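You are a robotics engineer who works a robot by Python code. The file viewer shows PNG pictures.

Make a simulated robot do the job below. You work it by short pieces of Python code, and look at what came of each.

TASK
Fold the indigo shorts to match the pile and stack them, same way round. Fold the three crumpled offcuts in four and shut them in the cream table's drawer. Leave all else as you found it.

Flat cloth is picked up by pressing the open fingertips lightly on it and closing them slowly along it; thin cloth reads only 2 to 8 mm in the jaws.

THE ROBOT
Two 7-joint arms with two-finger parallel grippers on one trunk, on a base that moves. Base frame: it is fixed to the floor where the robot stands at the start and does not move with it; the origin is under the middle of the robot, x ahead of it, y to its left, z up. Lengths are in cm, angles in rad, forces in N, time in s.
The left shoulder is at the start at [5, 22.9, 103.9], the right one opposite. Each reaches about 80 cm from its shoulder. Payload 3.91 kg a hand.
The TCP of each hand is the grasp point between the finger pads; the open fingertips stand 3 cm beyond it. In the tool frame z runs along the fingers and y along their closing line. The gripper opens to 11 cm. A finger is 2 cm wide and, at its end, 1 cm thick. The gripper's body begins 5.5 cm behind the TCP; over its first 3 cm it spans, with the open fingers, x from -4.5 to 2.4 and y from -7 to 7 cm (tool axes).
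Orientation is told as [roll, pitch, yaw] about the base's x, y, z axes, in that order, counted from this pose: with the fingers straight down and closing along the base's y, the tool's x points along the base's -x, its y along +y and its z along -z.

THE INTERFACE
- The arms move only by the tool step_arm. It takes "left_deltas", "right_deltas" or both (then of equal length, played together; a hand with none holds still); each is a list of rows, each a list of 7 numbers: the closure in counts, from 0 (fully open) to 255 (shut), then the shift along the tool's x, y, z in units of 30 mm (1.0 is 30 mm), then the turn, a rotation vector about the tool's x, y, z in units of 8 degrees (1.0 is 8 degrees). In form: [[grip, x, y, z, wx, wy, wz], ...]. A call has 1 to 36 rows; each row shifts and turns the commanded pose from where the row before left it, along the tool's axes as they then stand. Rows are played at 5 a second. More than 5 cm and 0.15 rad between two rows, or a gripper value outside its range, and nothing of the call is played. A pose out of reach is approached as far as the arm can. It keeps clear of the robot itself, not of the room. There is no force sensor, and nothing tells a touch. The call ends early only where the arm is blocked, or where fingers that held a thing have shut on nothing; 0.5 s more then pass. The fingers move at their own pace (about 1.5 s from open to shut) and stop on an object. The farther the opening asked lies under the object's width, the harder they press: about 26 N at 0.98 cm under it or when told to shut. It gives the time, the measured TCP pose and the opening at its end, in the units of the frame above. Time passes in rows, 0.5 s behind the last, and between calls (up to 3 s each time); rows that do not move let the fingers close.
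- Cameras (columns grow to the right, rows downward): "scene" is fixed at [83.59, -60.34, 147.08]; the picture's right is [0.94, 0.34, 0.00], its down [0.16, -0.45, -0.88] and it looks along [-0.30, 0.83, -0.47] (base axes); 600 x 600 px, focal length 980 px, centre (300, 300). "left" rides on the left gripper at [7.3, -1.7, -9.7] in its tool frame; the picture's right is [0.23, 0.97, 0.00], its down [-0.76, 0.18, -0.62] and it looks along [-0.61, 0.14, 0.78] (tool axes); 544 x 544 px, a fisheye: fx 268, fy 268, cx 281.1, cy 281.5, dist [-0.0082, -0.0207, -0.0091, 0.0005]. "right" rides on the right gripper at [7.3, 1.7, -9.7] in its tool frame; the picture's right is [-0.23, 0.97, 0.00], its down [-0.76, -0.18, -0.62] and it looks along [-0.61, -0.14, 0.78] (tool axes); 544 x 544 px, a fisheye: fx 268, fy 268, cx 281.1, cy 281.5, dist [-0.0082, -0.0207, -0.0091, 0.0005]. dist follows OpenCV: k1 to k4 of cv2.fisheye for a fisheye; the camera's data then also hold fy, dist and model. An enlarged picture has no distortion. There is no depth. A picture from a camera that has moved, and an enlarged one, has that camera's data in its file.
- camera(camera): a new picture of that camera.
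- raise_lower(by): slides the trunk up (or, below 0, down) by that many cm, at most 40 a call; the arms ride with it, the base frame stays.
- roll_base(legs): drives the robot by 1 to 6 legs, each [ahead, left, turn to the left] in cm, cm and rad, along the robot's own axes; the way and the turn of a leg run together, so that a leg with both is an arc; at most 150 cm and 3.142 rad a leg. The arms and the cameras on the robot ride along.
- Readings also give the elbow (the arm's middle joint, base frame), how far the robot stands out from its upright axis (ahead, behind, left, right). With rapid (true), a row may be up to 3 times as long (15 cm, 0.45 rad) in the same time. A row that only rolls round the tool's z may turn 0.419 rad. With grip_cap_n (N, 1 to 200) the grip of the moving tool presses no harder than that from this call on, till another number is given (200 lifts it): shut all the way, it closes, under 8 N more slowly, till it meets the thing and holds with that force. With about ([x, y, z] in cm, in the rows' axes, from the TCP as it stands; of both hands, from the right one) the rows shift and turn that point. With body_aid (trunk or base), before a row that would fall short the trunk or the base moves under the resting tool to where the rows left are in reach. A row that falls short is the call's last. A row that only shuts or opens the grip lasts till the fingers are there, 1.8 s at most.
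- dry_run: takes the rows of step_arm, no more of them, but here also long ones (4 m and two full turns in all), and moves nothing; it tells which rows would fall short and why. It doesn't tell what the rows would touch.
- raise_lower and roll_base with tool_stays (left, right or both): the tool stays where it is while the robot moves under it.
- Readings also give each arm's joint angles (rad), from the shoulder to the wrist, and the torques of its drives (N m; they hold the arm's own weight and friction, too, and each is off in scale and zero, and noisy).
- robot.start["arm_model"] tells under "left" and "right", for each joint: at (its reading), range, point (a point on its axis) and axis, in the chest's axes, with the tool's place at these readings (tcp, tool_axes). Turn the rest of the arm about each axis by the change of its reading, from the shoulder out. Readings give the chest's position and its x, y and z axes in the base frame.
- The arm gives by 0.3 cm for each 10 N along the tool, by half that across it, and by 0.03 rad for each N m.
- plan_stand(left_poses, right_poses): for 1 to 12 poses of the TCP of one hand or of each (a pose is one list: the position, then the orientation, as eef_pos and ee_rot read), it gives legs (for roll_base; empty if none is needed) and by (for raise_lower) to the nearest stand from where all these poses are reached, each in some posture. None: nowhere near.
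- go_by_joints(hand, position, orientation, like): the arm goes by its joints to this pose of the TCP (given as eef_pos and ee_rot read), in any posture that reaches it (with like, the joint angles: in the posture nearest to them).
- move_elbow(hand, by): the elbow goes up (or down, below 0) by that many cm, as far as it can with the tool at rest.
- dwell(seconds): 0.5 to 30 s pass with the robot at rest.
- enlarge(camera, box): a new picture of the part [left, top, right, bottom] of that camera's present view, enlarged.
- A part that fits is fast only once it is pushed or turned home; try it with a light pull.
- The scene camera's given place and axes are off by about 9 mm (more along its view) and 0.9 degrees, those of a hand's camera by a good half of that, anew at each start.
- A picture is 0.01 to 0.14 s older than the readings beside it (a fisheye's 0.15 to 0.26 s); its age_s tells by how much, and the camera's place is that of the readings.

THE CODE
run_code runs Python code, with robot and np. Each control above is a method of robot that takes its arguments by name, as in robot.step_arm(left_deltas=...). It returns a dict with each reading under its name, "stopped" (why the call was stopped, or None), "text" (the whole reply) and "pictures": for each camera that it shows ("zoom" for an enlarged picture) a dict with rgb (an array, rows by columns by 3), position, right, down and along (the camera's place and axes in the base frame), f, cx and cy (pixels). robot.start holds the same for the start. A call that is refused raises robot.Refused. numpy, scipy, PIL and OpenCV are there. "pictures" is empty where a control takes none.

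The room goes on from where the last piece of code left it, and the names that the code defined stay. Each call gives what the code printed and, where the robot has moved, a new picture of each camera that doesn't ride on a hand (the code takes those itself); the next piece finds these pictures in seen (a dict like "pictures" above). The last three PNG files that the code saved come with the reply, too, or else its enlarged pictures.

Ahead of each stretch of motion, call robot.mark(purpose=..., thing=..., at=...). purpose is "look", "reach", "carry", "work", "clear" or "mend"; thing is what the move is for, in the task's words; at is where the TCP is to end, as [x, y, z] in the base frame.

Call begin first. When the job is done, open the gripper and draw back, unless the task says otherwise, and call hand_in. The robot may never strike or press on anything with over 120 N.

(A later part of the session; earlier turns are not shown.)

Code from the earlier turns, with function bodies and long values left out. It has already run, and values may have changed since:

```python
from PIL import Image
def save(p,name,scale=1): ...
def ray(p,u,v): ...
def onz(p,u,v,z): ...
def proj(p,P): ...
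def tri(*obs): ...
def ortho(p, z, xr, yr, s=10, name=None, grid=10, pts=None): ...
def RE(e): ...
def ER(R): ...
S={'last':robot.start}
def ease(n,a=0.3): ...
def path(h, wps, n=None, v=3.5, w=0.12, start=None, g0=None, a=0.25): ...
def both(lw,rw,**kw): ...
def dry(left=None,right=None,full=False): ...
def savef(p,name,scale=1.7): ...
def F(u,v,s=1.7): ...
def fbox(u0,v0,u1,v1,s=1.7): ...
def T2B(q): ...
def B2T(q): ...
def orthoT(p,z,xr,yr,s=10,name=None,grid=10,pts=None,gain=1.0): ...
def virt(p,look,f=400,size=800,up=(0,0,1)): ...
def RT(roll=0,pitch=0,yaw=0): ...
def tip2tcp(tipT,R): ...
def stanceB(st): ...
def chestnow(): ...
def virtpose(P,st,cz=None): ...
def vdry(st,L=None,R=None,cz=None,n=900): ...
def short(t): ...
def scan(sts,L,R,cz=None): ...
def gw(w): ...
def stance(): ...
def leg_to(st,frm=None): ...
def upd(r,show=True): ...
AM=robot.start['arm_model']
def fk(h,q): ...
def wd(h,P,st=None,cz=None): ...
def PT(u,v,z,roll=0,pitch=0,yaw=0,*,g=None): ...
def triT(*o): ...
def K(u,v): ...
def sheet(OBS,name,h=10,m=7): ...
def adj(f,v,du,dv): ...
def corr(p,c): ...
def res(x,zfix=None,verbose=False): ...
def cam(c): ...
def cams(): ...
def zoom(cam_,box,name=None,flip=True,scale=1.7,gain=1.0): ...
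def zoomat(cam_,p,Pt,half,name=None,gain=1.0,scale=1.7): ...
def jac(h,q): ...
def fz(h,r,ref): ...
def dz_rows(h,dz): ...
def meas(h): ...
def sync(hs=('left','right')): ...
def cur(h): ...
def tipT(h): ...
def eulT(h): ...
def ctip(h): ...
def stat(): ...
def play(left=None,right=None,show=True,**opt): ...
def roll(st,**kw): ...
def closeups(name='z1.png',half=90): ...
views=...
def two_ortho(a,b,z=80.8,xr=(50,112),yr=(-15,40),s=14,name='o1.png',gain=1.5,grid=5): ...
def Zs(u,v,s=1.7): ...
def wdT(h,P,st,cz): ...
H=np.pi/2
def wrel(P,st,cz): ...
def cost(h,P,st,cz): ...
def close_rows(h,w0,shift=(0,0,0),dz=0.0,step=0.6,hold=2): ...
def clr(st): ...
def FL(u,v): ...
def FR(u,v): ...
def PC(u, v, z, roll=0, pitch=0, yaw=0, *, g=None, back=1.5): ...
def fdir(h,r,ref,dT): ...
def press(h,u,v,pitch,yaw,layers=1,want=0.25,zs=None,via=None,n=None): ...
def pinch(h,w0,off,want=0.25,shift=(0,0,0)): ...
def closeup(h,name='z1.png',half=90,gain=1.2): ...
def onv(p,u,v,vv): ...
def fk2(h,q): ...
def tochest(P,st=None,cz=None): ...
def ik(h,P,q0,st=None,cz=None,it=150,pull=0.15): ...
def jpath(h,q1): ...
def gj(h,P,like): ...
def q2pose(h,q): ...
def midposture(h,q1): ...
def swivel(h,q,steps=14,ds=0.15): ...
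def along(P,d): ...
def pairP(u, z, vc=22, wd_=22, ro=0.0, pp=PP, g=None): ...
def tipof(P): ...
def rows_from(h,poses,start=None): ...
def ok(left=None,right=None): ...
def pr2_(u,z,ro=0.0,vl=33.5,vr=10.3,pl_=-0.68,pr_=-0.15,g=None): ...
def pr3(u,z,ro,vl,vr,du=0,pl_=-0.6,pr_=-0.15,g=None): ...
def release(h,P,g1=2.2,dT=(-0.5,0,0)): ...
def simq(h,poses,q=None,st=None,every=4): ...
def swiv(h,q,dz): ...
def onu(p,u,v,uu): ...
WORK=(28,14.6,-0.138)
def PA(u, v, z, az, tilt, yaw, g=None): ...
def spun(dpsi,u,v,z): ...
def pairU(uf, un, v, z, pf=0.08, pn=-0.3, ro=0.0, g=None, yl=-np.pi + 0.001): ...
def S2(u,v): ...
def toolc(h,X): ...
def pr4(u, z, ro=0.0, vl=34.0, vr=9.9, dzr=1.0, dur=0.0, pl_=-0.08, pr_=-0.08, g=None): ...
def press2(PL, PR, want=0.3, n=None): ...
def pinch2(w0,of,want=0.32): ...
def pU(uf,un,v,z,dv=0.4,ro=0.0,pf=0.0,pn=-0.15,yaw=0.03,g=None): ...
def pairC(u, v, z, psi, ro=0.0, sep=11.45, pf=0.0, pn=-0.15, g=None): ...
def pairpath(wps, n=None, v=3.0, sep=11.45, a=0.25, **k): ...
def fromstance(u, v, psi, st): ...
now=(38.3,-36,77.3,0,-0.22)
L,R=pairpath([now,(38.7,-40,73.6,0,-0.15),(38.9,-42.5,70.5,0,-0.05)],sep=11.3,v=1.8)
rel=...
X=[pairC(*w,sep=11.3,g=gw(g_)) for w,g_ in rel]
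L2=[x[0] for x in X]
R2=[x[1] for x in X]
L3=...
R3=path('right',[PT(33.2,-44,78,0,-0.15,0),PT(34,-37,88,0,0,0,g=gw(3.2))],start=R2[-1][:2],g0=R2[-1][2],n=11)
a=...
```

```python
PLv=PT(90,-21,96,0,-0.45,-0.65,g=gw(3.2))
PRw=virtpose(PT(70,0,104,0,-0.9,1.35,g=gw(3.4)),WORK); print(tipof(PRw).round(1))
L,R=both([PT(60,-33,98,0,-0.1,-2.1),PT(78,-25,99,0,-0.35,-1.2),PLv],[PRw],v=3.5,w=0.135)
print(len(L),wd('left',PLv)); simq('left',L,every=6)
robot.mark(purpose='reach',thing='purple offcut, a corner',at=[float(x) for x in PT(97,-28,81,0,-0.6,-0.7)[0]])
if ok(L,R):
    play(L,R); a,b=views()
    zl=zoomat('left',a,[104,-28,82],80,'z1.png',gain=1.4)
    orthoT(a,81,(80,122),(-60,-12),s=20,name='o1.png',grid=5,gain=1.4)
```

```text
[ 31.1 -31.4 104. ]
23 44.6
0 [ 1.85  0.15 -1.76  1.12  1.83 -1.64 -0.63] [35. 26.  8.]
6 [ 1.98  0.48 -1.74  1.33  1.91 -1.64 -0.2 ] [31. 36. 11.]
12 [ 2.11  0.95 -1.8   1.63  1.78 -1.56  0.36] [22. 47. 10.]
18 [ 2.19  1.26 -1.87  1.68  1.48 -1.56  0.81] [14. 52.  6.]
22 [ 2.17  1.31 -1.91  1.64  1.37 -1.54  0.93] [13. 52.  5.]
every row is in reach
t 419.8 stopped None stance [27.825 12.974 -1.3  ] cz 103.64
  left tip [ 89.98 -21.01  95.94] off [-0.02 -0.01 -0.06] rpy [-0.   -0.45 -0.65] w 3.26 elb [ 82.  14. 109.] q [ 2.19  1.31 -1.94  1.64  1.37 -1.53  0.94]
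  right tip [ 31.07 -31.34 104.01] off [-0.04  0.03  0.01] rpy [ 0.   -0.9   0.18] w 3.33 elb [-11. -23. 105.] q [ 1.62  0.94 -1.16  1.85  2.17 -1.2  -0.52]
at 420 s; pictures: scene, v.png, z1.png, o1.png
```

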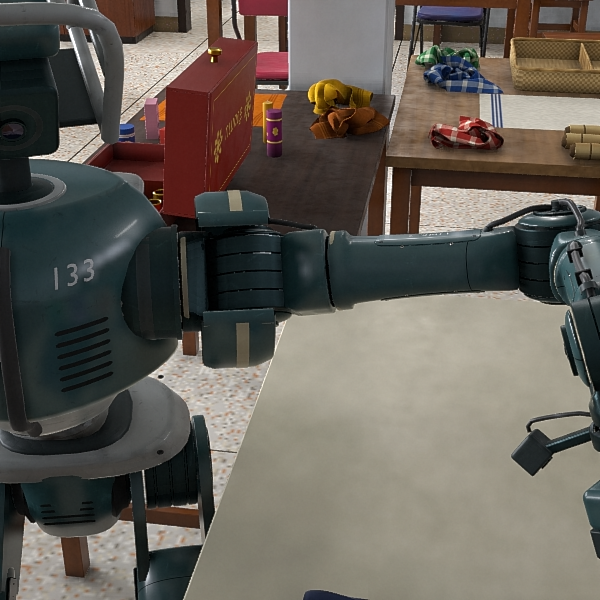

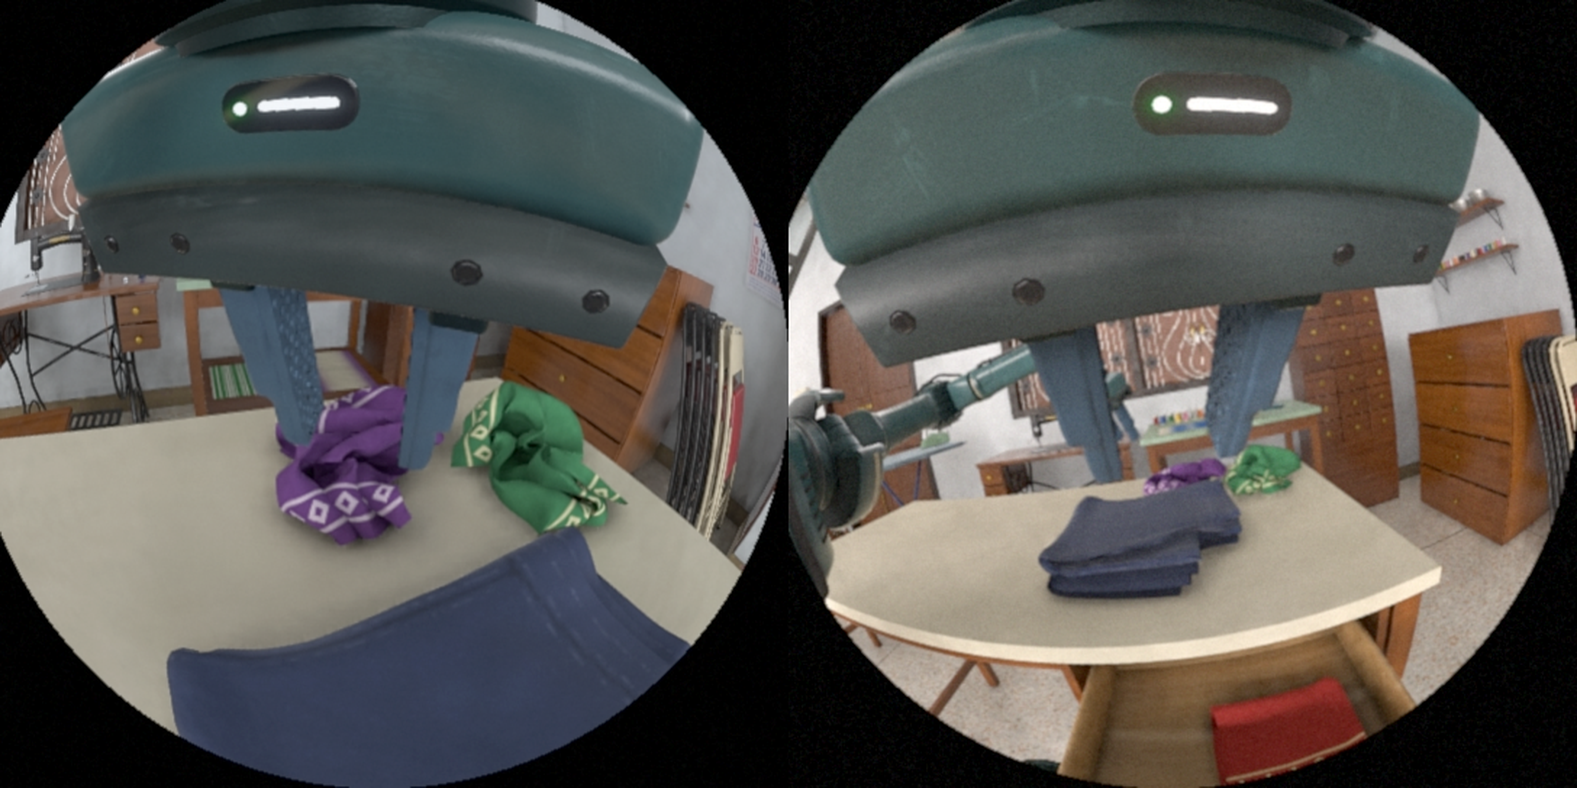

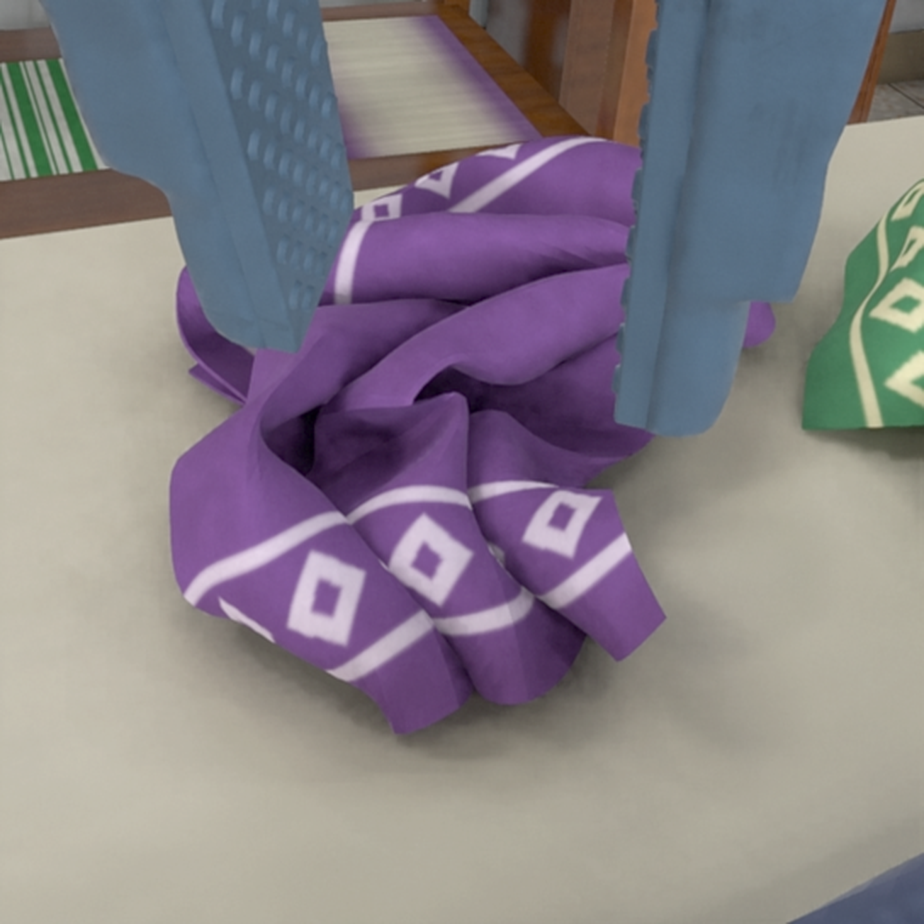

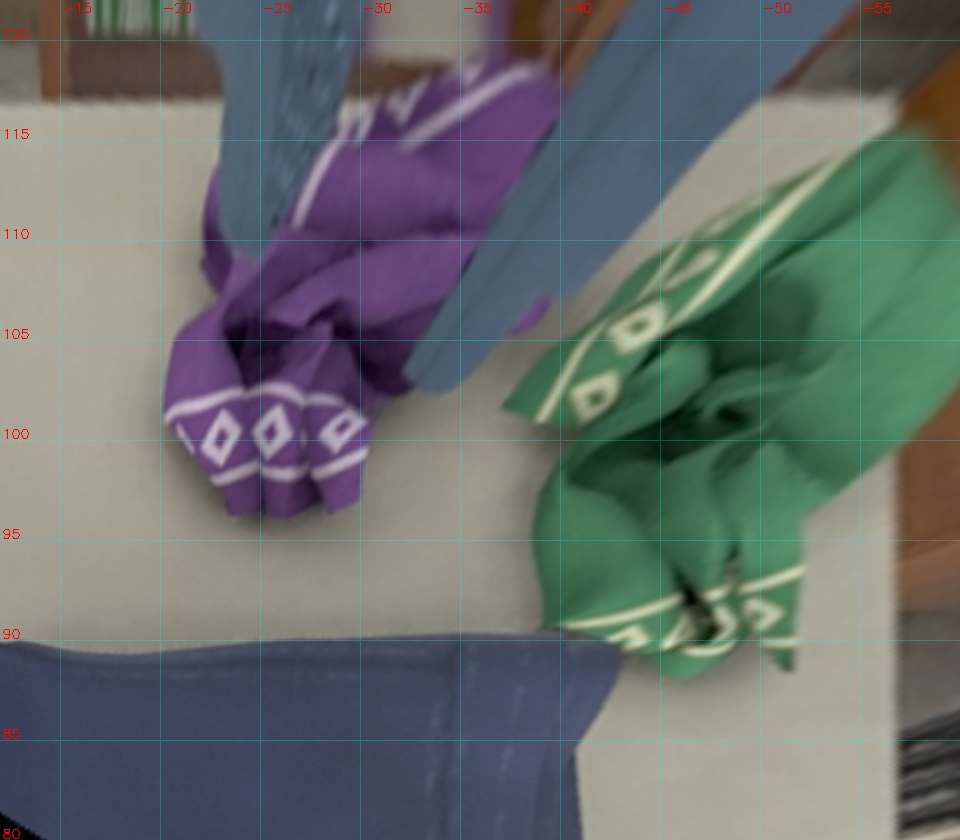

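```python
zl0=zl; a0=a
print([B2T(onz(zl0,*F(665,617),zz)).round(1) for zz in (80.3,82,84)])
PLa=PA(95.5,-27,89,-0.65,0.42,-3.65,g=gw(3.0))
L=path('left',[PA(92.5,-23.5,93.5,-0.65,0.44,-2.15),PLa],v=3,w=0.135)
print(len(L),wd('left',PLa)); simq('left',L,every=10)
if ok(left=L):
    play(left=L); a=cam('left'); savef(a,'v.png')
    zl=zoomat('left',a,[99,-27.5,82],85,'z1.png',gain=1.4)
```

```text
[array([ 97.7, -30.4,  80.3]), array([ 96.4, -29.3,  82. ]), array([ 94.8, -28.1,  84. ])]
29 51.9
0 [ 2.19  1.31 -1.94  1.64  1.38 -1.53  0.91] [13. 52.  5.]
10 [ 2.16  1.26 -1.98  1.54  1.39 -1.45 -0.14] [15. 52.  6.]
20 [ 2.08  1.17 -2.04  1.36  1.45 -1.32 -1.52] [17. 51.  6.]
28 [ 2.01  1.11 -2.06  1.24  1.49 -1.24 -2.21] [19. 50.  6.]
every row is in reach
t 426.0 stopped None stance [27.825 12.974 -1.3  ] cz 103.68
  left tip [ 95.46 -26.9   89.  ] off [-0.04  0.1  -0.  ] rpy [0.06 0.41 2.65] w 2.92 elb [ 81.   8. 109.] q [ 2.    1.11 -2.05  1.24  1.48 -1.25 -2.21]
  right tip [ 31.08 -31.34 103.98] off [-0.04  0.03 -0.02] rpy [ 0.   -0.9   0.18] w 3.33 elb [-11. -23. 105.] q [ 1.61  0.95 -1.16  1.86  2.17 -1.19 -0.53]
at 426 s; pictures: scene, v.png, z1.png
```

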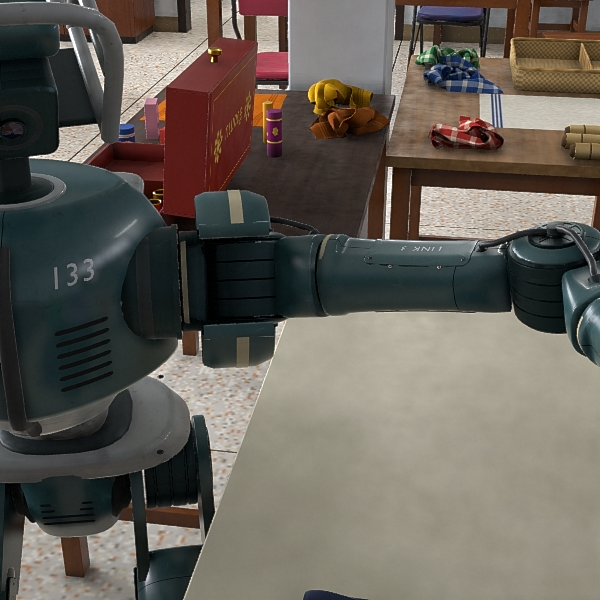

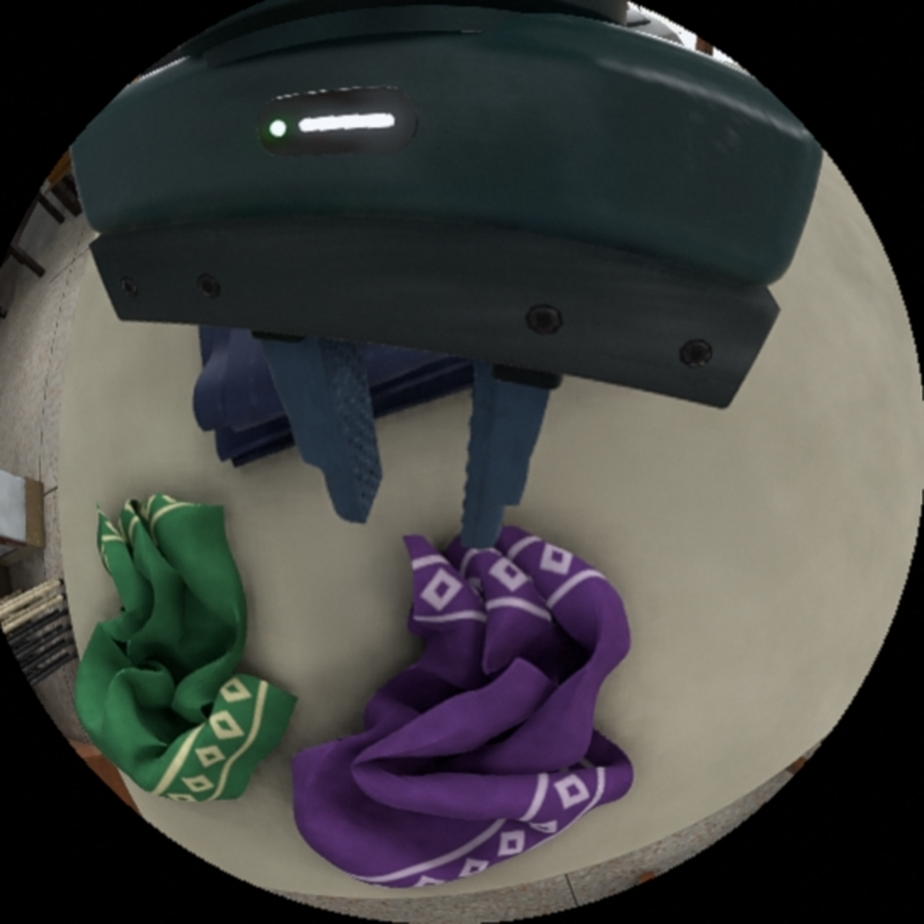

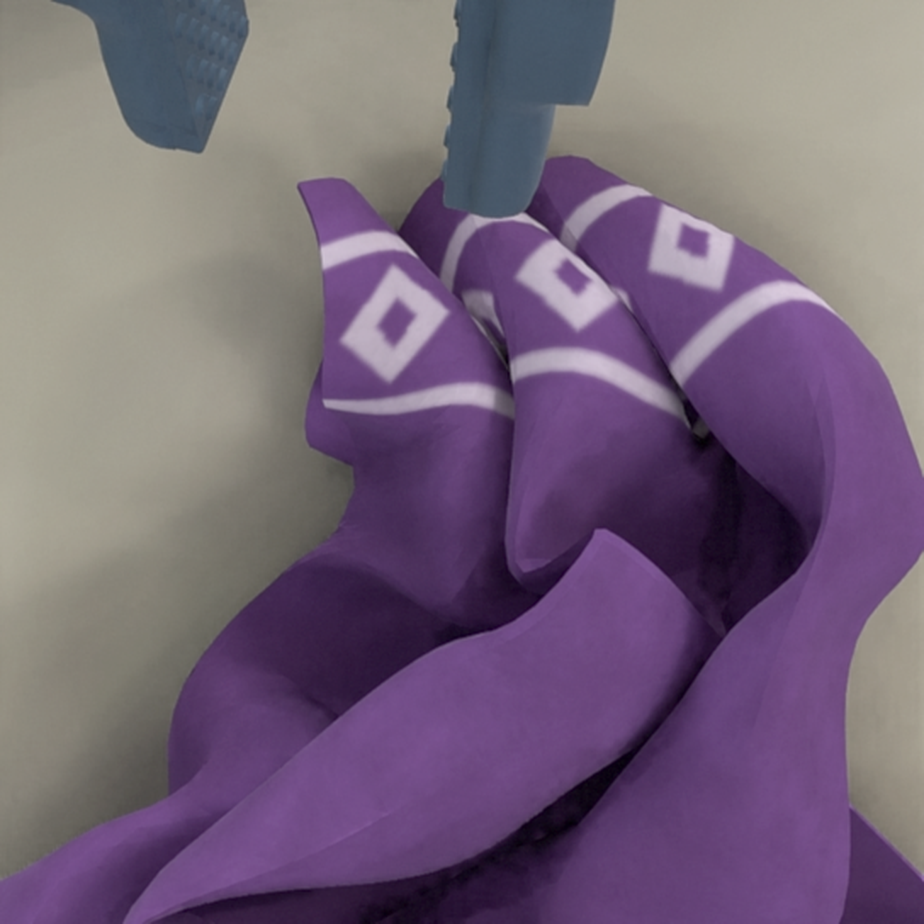

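```python
for n_,p0,p1 in [('corner',(665,617),(298,184)),('border bend',(619,660),(345,181)),('low stripe end',(629,543),(323,258)),('dia',(562,523),(395,324)),('up stripe end',(597,490),(323,403)),('dia pleat2',(430,558),(570,277)),('dia pleat3',(326,597),(693,241)),('pleat2 crest',(463,395),(517,575))]:
    print(n_,triT((zl0,*F(*p0)),(zl,*F(*p1))))
print(B2T(zl['position']),B2T(zl0['position']))
```

```text
corner (array([ 95.3 , -28.71,  83.34]), [0.19, 0.19])
border bend (array([ 95.42, -27.97,  82.3 ]), [0.29, 0.29])
low stripe end (array([ 96.7 , -28.49,  84.12]), [0.17, 0.17])
dia (array([ 98.05, -27.68,  83.7 ]), [0.21, 0.21])
up stripe end (array([ 98.91, -29.12,  83.49]), [0.31, 0.31])
dia pleat2 (array([ 98.2 , -24.72,  83.48]), [0.2, 0.2])
dia pleat3 (array([ 98.27, -22.57,  83.05]), [0.21, 0.21])
pleat2 crest (array([101.96, -26.9 ,  84.33]), [0.19, 0.19])
[ 98.17170212 -24.88765484 102.9784445 ] [ 79.27614078 -15.82104613 104.06943858]
at 426 s; pictures: none, as the robot has not moved
```

```python
PLg=PA(96.65,-28.65,81.5,-0.05,0.48,-np.pi+0.12,g=gw(2.8))
L=path('left',[along(PLg,-5),along(PLg,-1.2)],v=1.8,w=0.1)
robot.mark(purpose='reach',thing='purple offcut, a corner',at=[float(x) for x in PLg[0]])
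if ok(left=L+[PLg]):
    play(left=L); zl=closeup('left','z1.png',half=80,gain=1.6)
```

```text
every row is in reach
t 428.6 stopped None stance [27.835 12.972 -1.3  ] cz 103.68
  left tip [ 96.07 -28.52  82.48] off [-0.02  0.11 -0.08] rpy [ 0.09  0.47 -3.  ] w 2.92 elb [ 79.   1. 108.] q [ 1.82  0.88 -2.1   1.05  1.4  -1.28 -1.51]
  right tip [ 31.09 -31.35 103.99] off [-0.03  0.02 -0.01] rpy [ 0.   -0.9   0.18] w 3.33 elb [-11. -23. 105.] q [ 1.61  0.95 -1.16  1.86  2.17 -1.19 -0.53]
at 429 s; pictures: scene, z1.png
```

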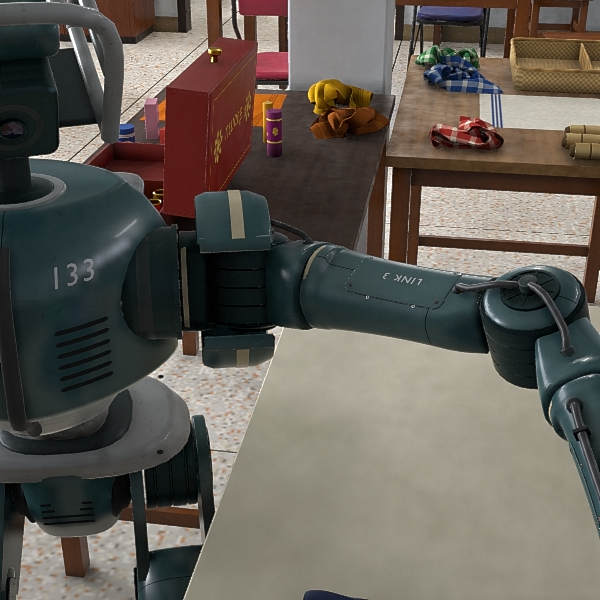

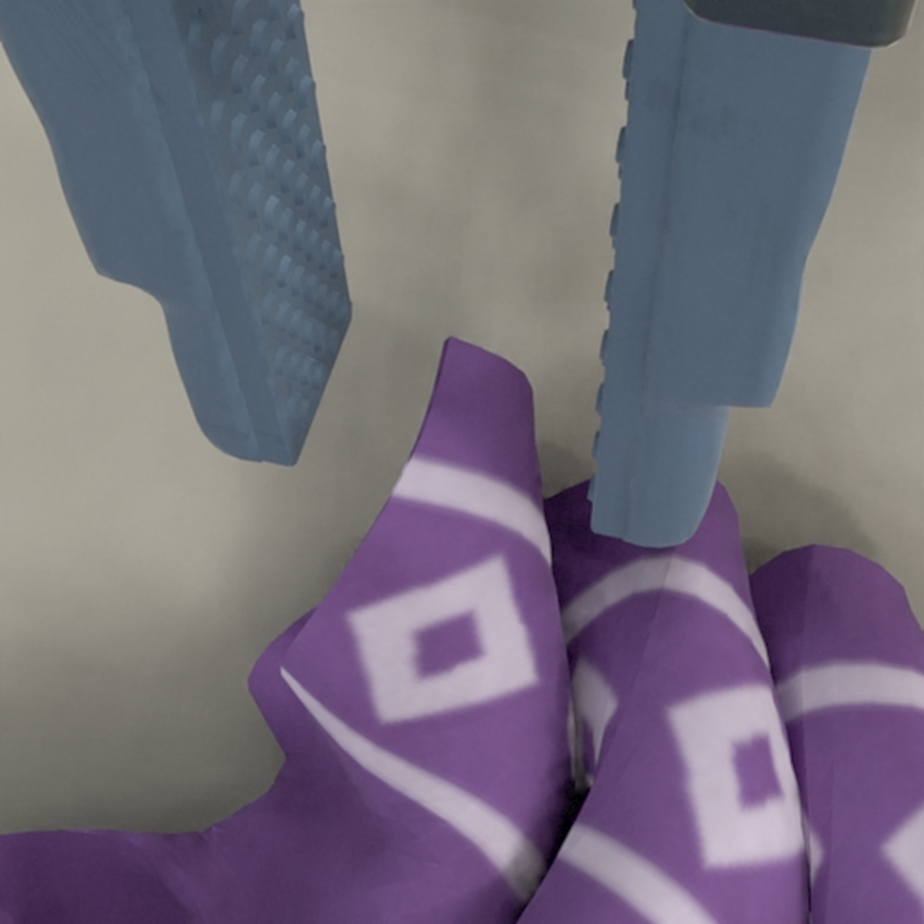

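```python
PLg=PA(96.55,-28.9,81.6,-0.05,0.48,-np.pi+0.12,g=gw(2.8))
play(left=path('left',[PLg],n=3),show=False)
print('off',(tipT('left')-ctip('left')).round(2))
play(left=close_rows('left',2.8,shift=(-0.1,0.8,0),step=0.7,hold=2))
zl=closeup('left','z1.png',half=80,gain=1.6)
```

```text
off [0.03 0.15 0.01]
t 430.6 stopped None stance [27.825 12.974 -1.3  ] cz 103.68
  left tip [ 96.44 -28.01  81.64] off [-0.01  0.09  0.04] rpy [ 0.09  0.47 -3.  ] w 0.18 elb [ 79.   1. 108.] q [ 1.83  0.89 -2.15  1.06  1.41 -1.24 -1.5 ]
  right tip [ 31.08 -31.36 103.99] off [-0.03  0.01 -0.01] rpy [ 0.   -0.9   0.18] w 3.33 elb [-11. -23. 105.] q [ 1.61  0.95 -1.16  1.86  2.17 -1.19 -0.53]
at 431 s; pictures: scene, z1.png
```

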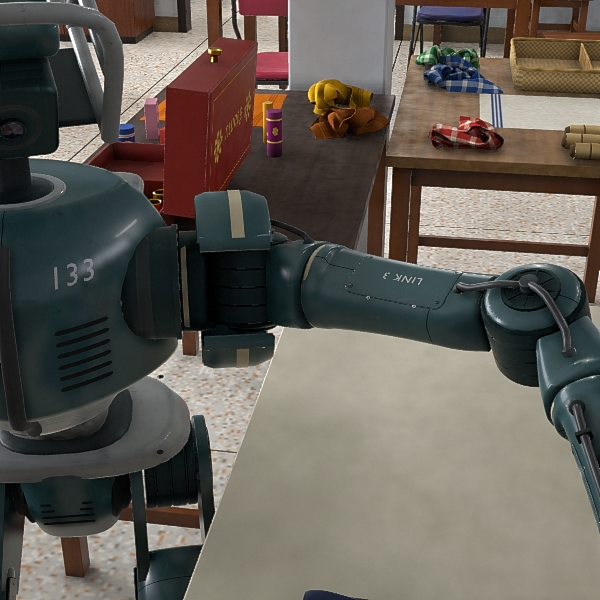

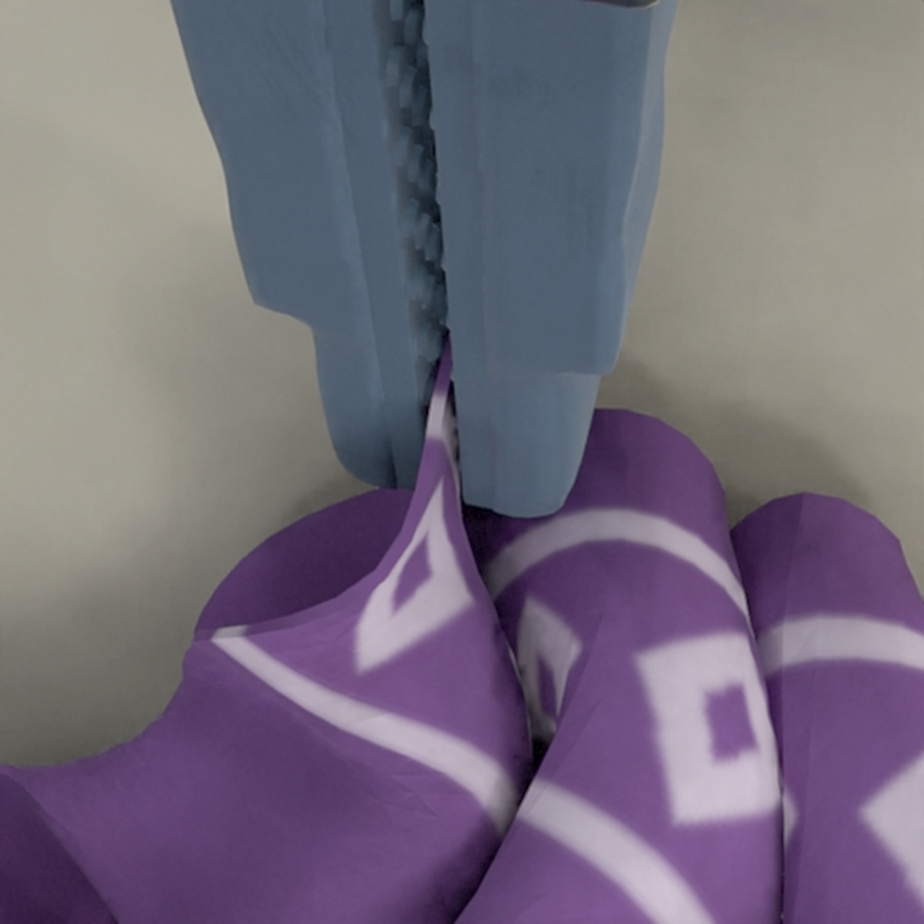

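```python
PLh=virtpose(PT(72,24,128,0,-0.75,-H,g=255),WORK); print(tipof(PLh).round(1))
L=path('left',[PA(97,-26,92,-0.3,0.5,-3.0),PA(94,-21,108,-0.7,0.6,-2.95),PA(86,-19,122,-1.2,0.7,-2.9),PA(72,-21,128,-1.9,0.72,-2.8),PLh],v=4.0,w=0.13)
print(len(L),[wd('left',p) for p in L[::5]]); simq('left',L,every=8)
robot.mark(purpose='carry',thing='purple offcut to the free part of the table',at=[float(x) for x in PT(72,24,128,0,-0.75,-H)[0]])
if ok(left=L):
    play(left=L); a,b=views()
```

```text
[ 53.9 -23.7 128. ]
26 [54.4, 51.7, 49.0, 52.4, 53.6, 54.1]
0 [ 1.84  0.91 -2.15  1.08  1.41 -1.25 -1.5 ] [25. 46.  4.]
8 [ 2.37  1.21 -2.01  1.42  1.37 -1.53 -1.55] [14. 51.  8.]
16 [ 2.62  0.97 -1.69  1.17  1.94 -1.81 -1.19] [15. 47. 16.]
24 [ 2.44  0.69 -1.59  1.1   2.54 -1.75 -0.6 ] [21. 41. 19.]
25 [ 2.43  0.68 -1.58  1.1   2.56 -1.74 -0.58] [22. 41. 19.]
every row is in reach
t 436.2 stopped None stance [27.823 12.964 -1.3  ] cz 103.68
  left tip [ 53.88 -23.68 127.98] off [-0.06 -0.02 -0.02] rpy [-0.   -0.75 -2.73] w 0.18 elb [ 73.   3. 123.] q [ 2.43  0.67 -1.57  1.1   2.55 -1.74 -0.57]
  right tip [ 31.07 -31.35 103.98] off [-0.04  0.02 -0.02] rpy [ 0.   -0.9   0.18] w 3.33 elb [-11. -23. 105.] q [ 1.63  0.95 -1.18  1.86  2.18 -1.18 -0.53]
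at 437 s; pictures: scene, v.png
```

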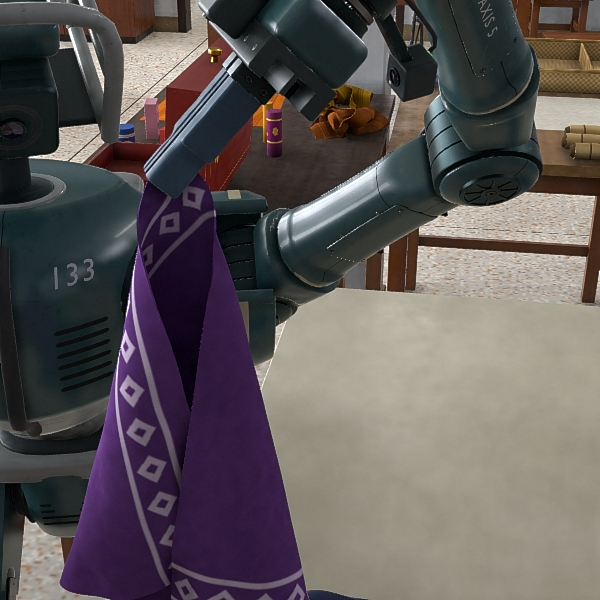

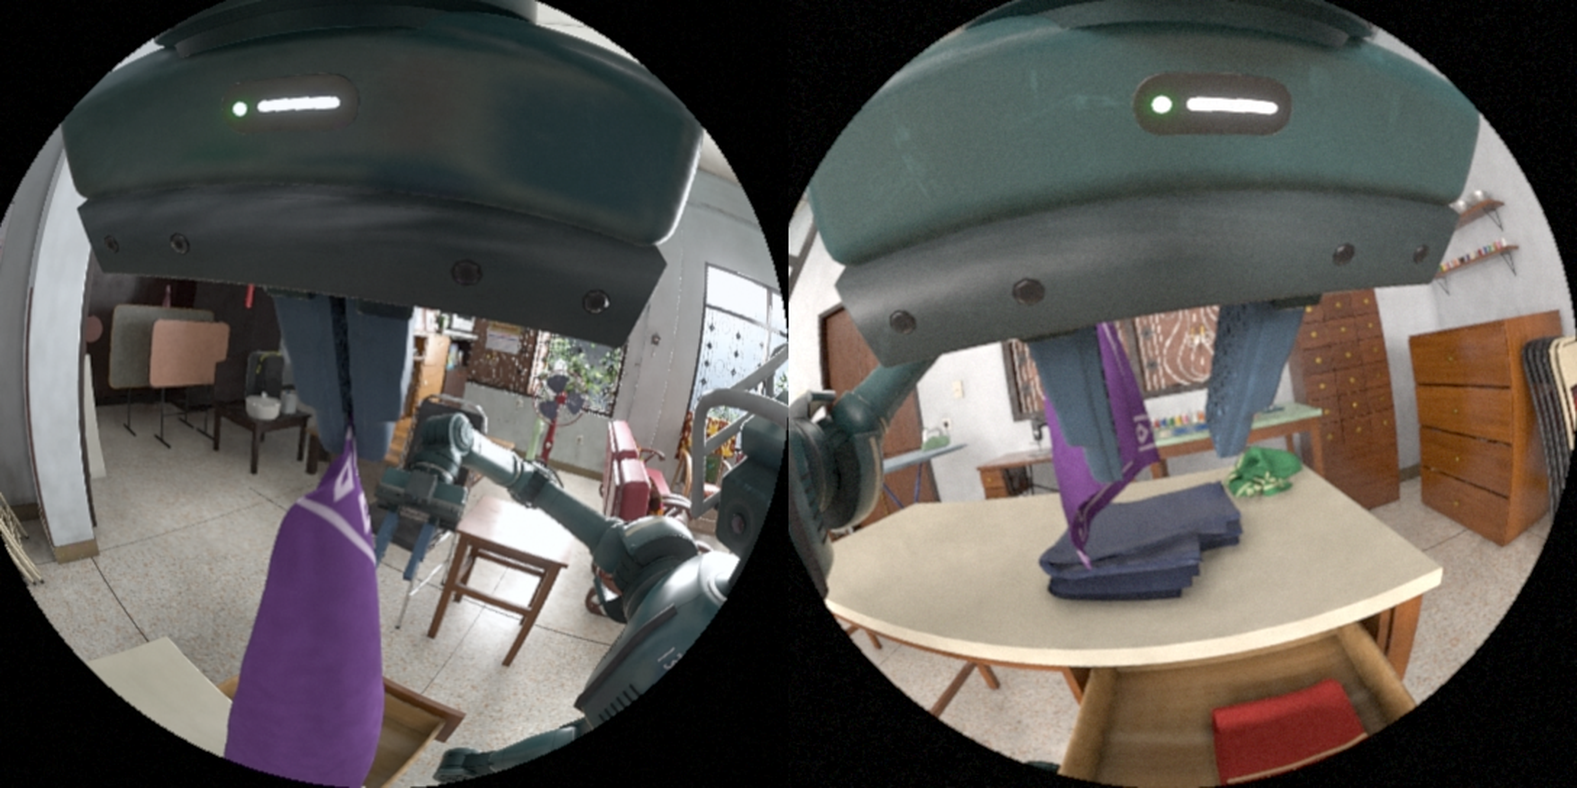

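```python
roll(WORK); a,b=views()
zs=zoom('scene',[370,30,600,380],'z1.png',gain=1.5)
zr=zoomat('right',b,[72,24,100],75,'z2.png',gain=1.6)
```

```text
t 443.6 stopped None stance [28.03  14.544 -0.146] cz 103.68
  left tip [ 72.12  23.55 128.  ] off [0. 0. 0.] rpy [-0.   -0.75 -1.58] w 0.18 elb [ 55.  52. 123.] q [ 2.43  0.68 -1.57  1.1   2.55 -1.74 -0.57]
  right tip [ 69.91  -0.44 103.99] off [0. 0. 0.] rpy [ 0.   -0.9   1.34] w 3.33 elb [ 45. -36. 106.] q [ 1.63  0.95 -1.18  1.86  2.18 -1.18 -0.53]
at 447 s; pictures: scene, v.png, z1.png, z2.png
```

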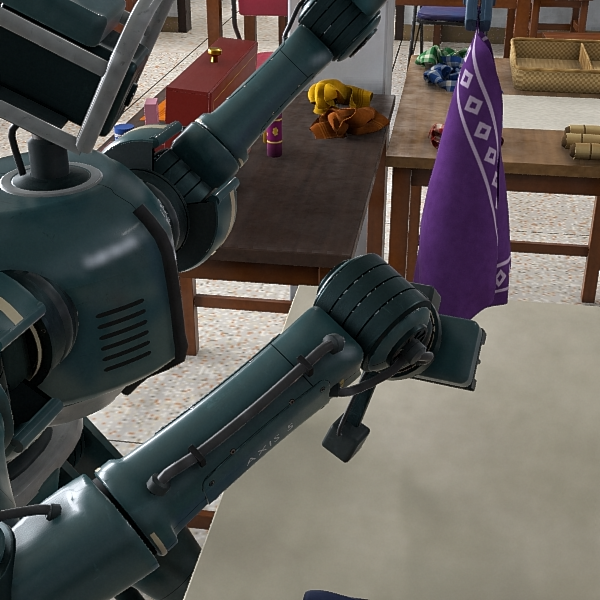

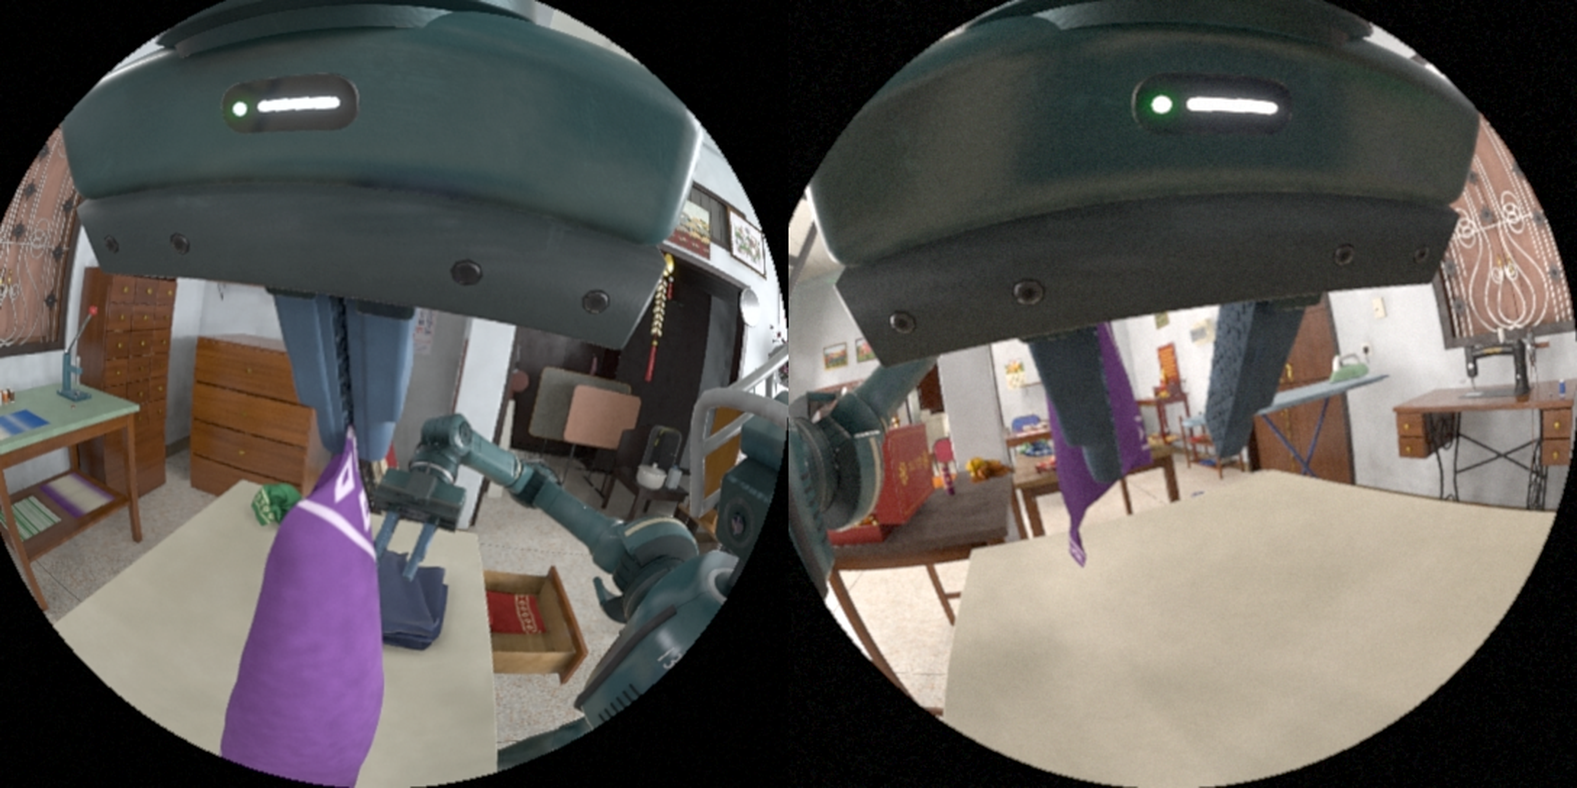

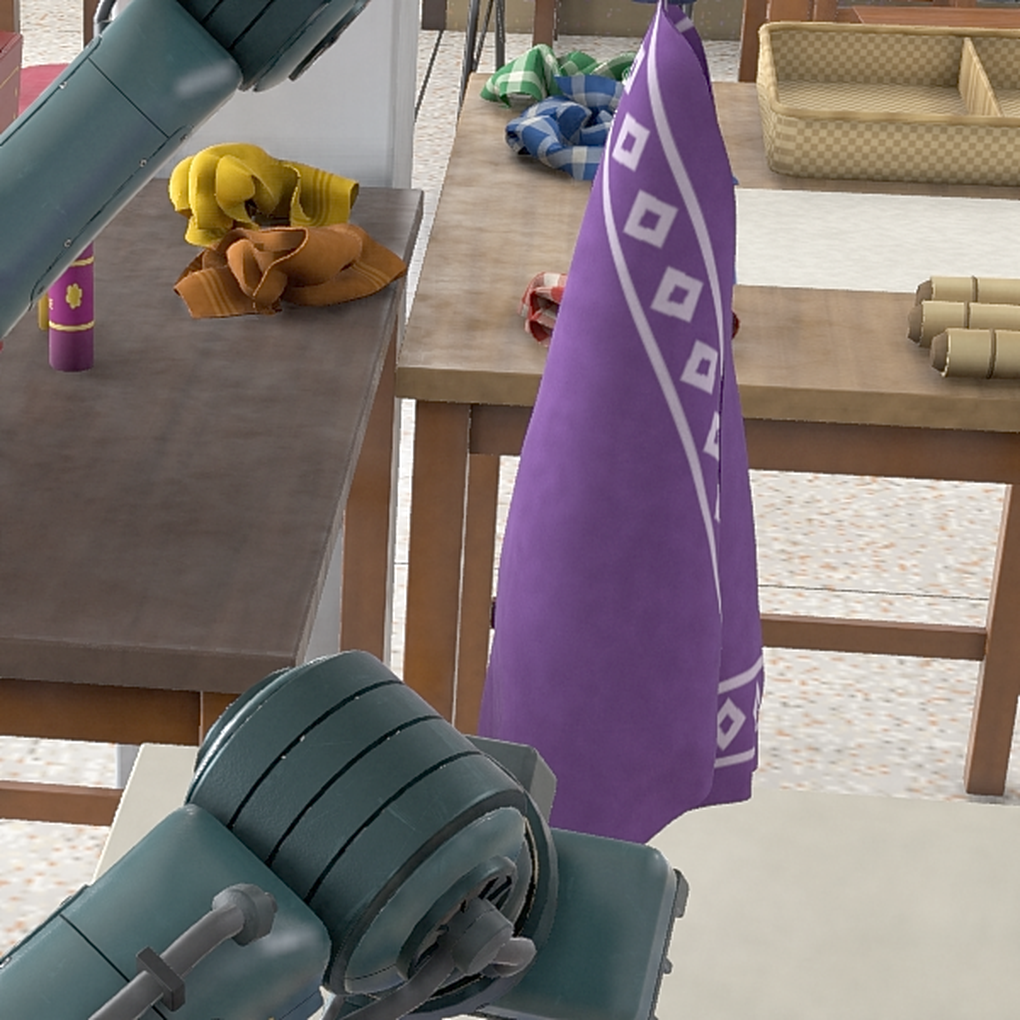

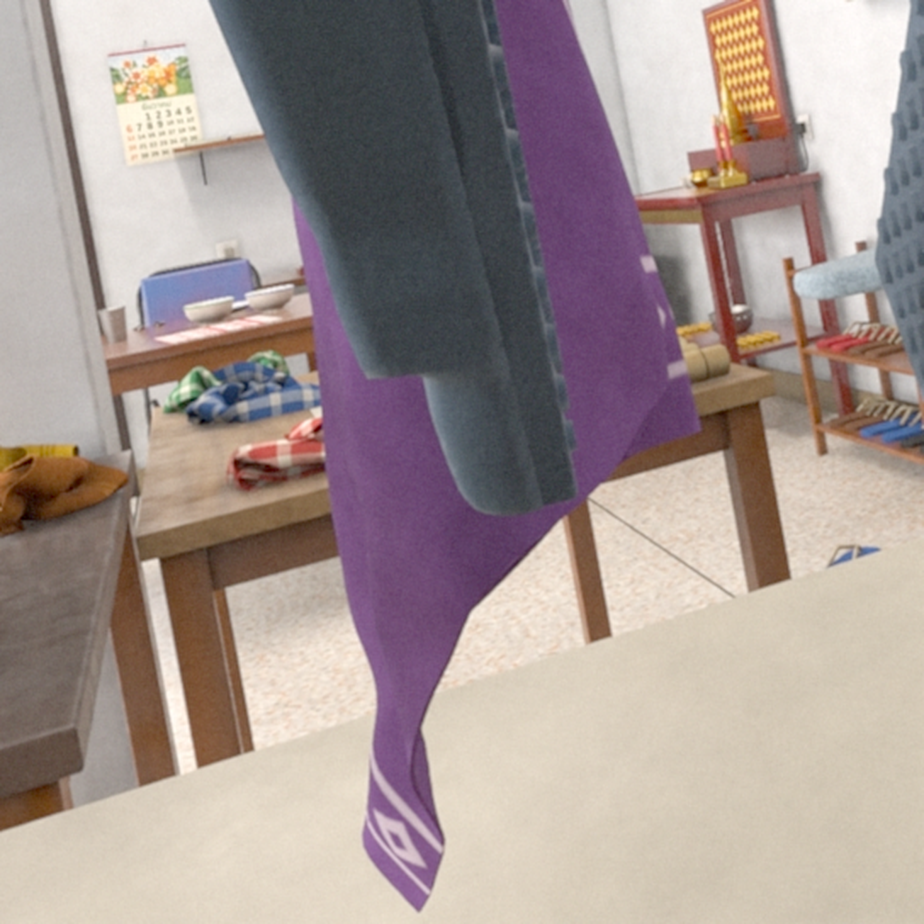

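```python
stat()
a,b=views()
s=zoom('scene',[380,100,600,400],'z1.png',scale=1.7)
s0=cam('scene'); Image.fromarray(s0['rgb']).resize((1020,1020),Image.LANCZOS).save('s.png')
```

```text
t 443.6 stopped None stance [28.03  14.544 -0.146] cz 103.68
  left tip [ 72.12  23.55 128.  ] off [0. 0. 0.] rpy [-0.   -0.75 -1.58] w 0.18 elb [ 55.  52. 123.] q [ 2.43  0.68 -1.57  1.1   2.55 -1.74 -0.57]
  right tip [ 69.91  -0.44 103.99] off [0. 0. 0.] rpy [ 0.   -0.9   1.34] w 3.33 elb [ 45. -36. 106.] q [ 1.63  0.95 -1.18  1.86  2.18 -1.18 -0.53]
at 448 s; pictures: v.png, z1.png, s.png
```

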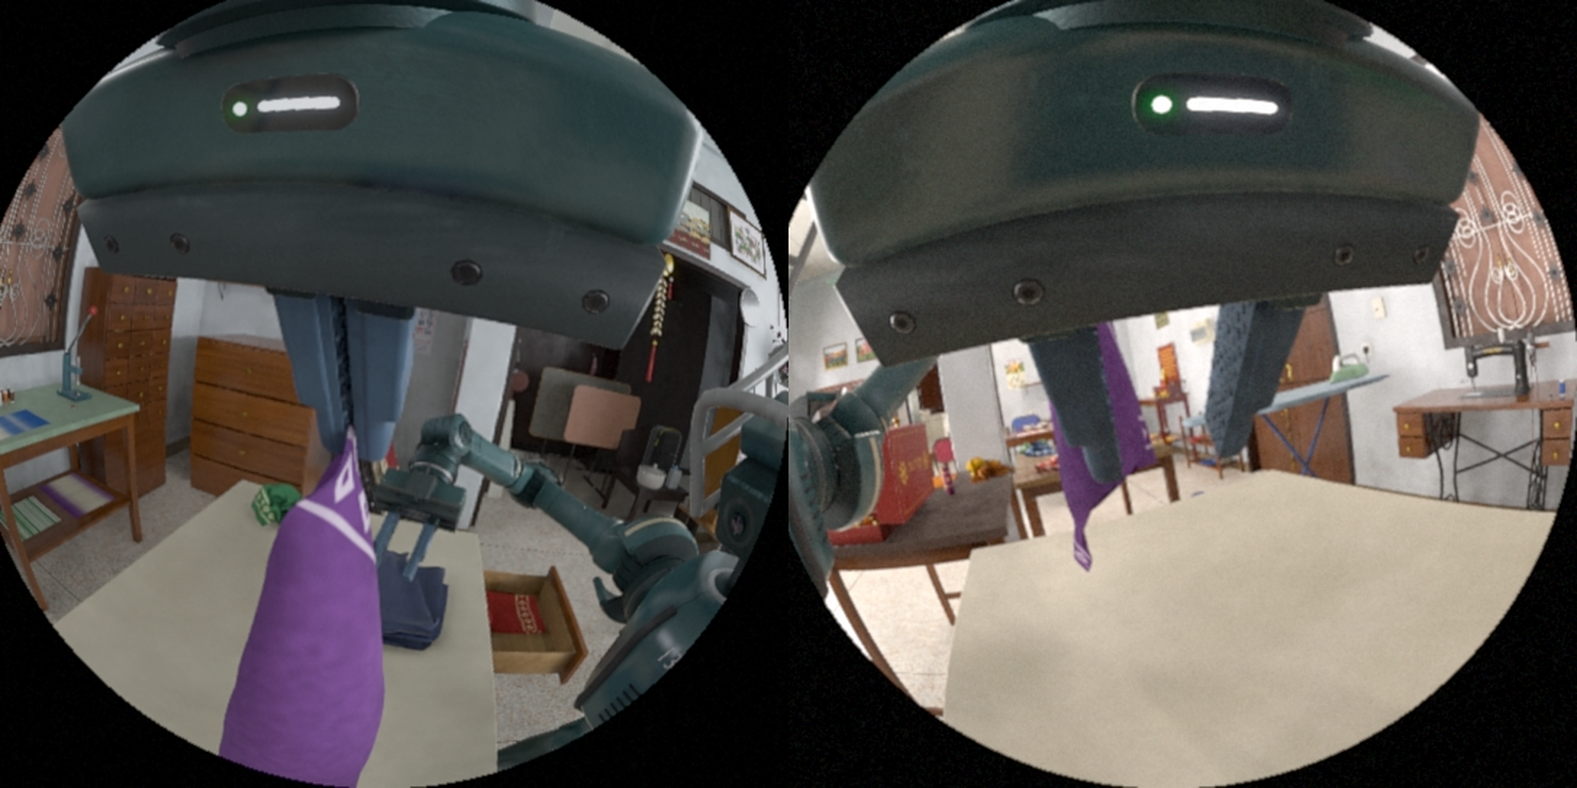

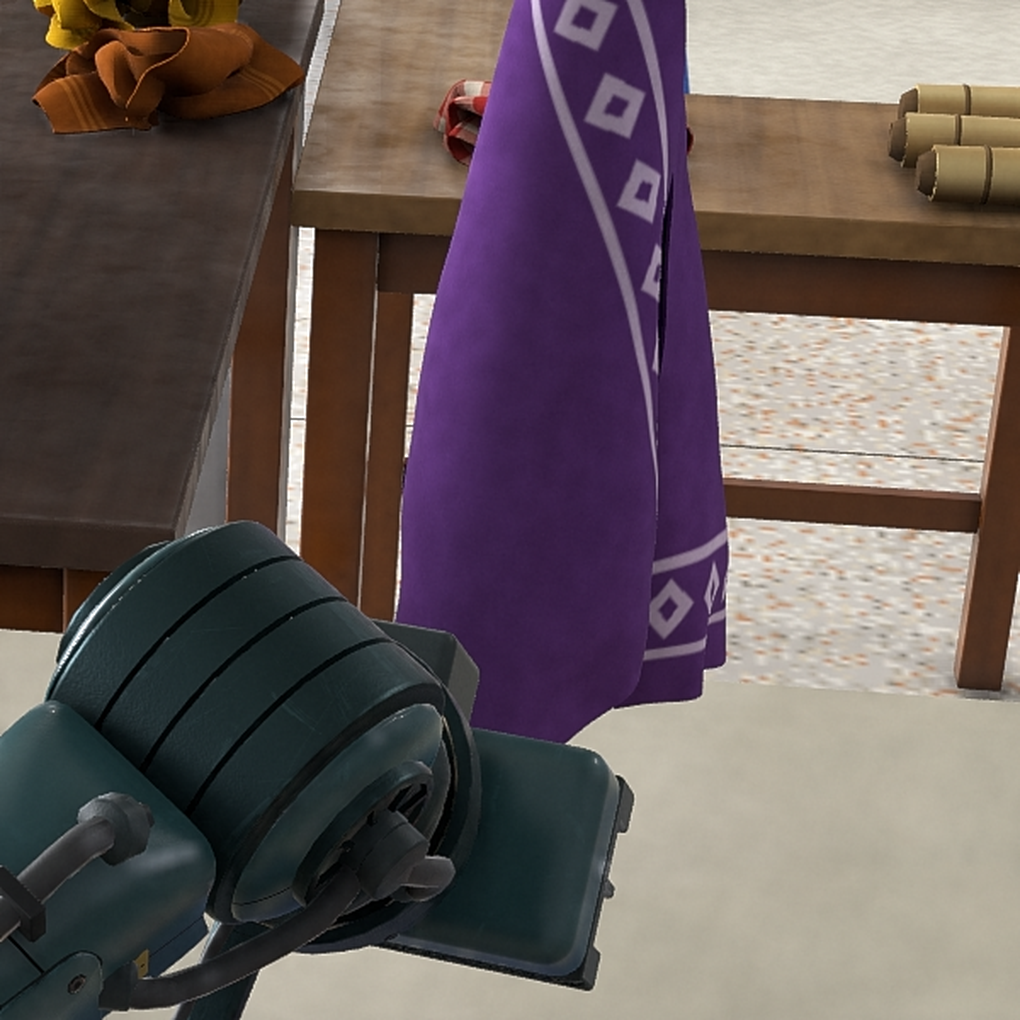

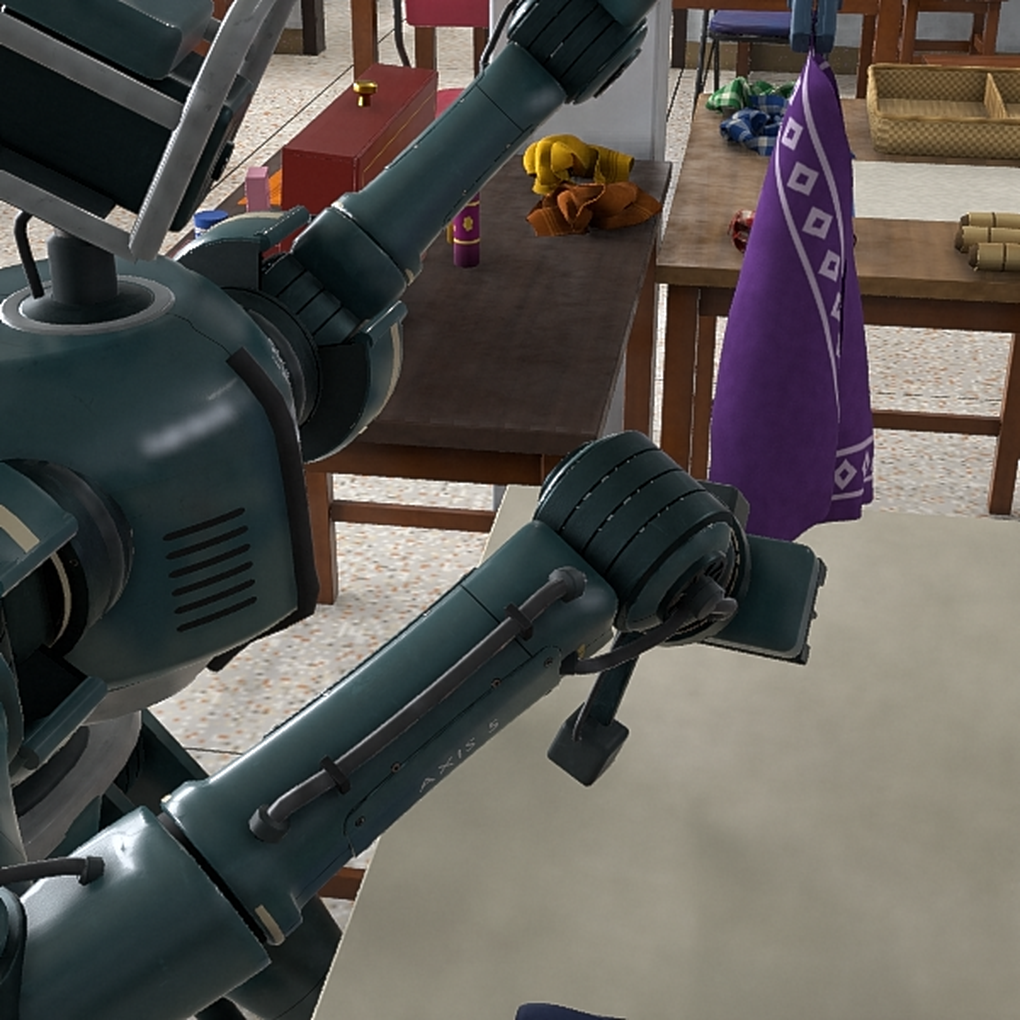

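```python
zr=zoomat('right',b,[73,23,104],70,'z1.png',gain=1.3)
zs=zoom('scene',[450,210,560,320],'z2.png',gain=1.4)
zl=zoomat('left',a,[72,23,110],130,'z3.png',gain=1.3)
for h in('left','right'): print(np.round(AM[h]['range'],2).tolist())
```

```text
[[-1.15, 2.97], [-0.4, 2.57], [-2.57, 2.57], [0.03, 2.51], [-2.86, 2.86], [-2.01, 2.01], [-3.0, 3.0]]
[[-1.15, 2.97], [-0.4, 2.57], [-2.57, 2.57], [0.03, 2.51], [-2.86, 2.86], [-2.01, 2.01], [-3.0, 3.0]]
at 448 s; pictures: z1.png, z2.png, z3.png
```

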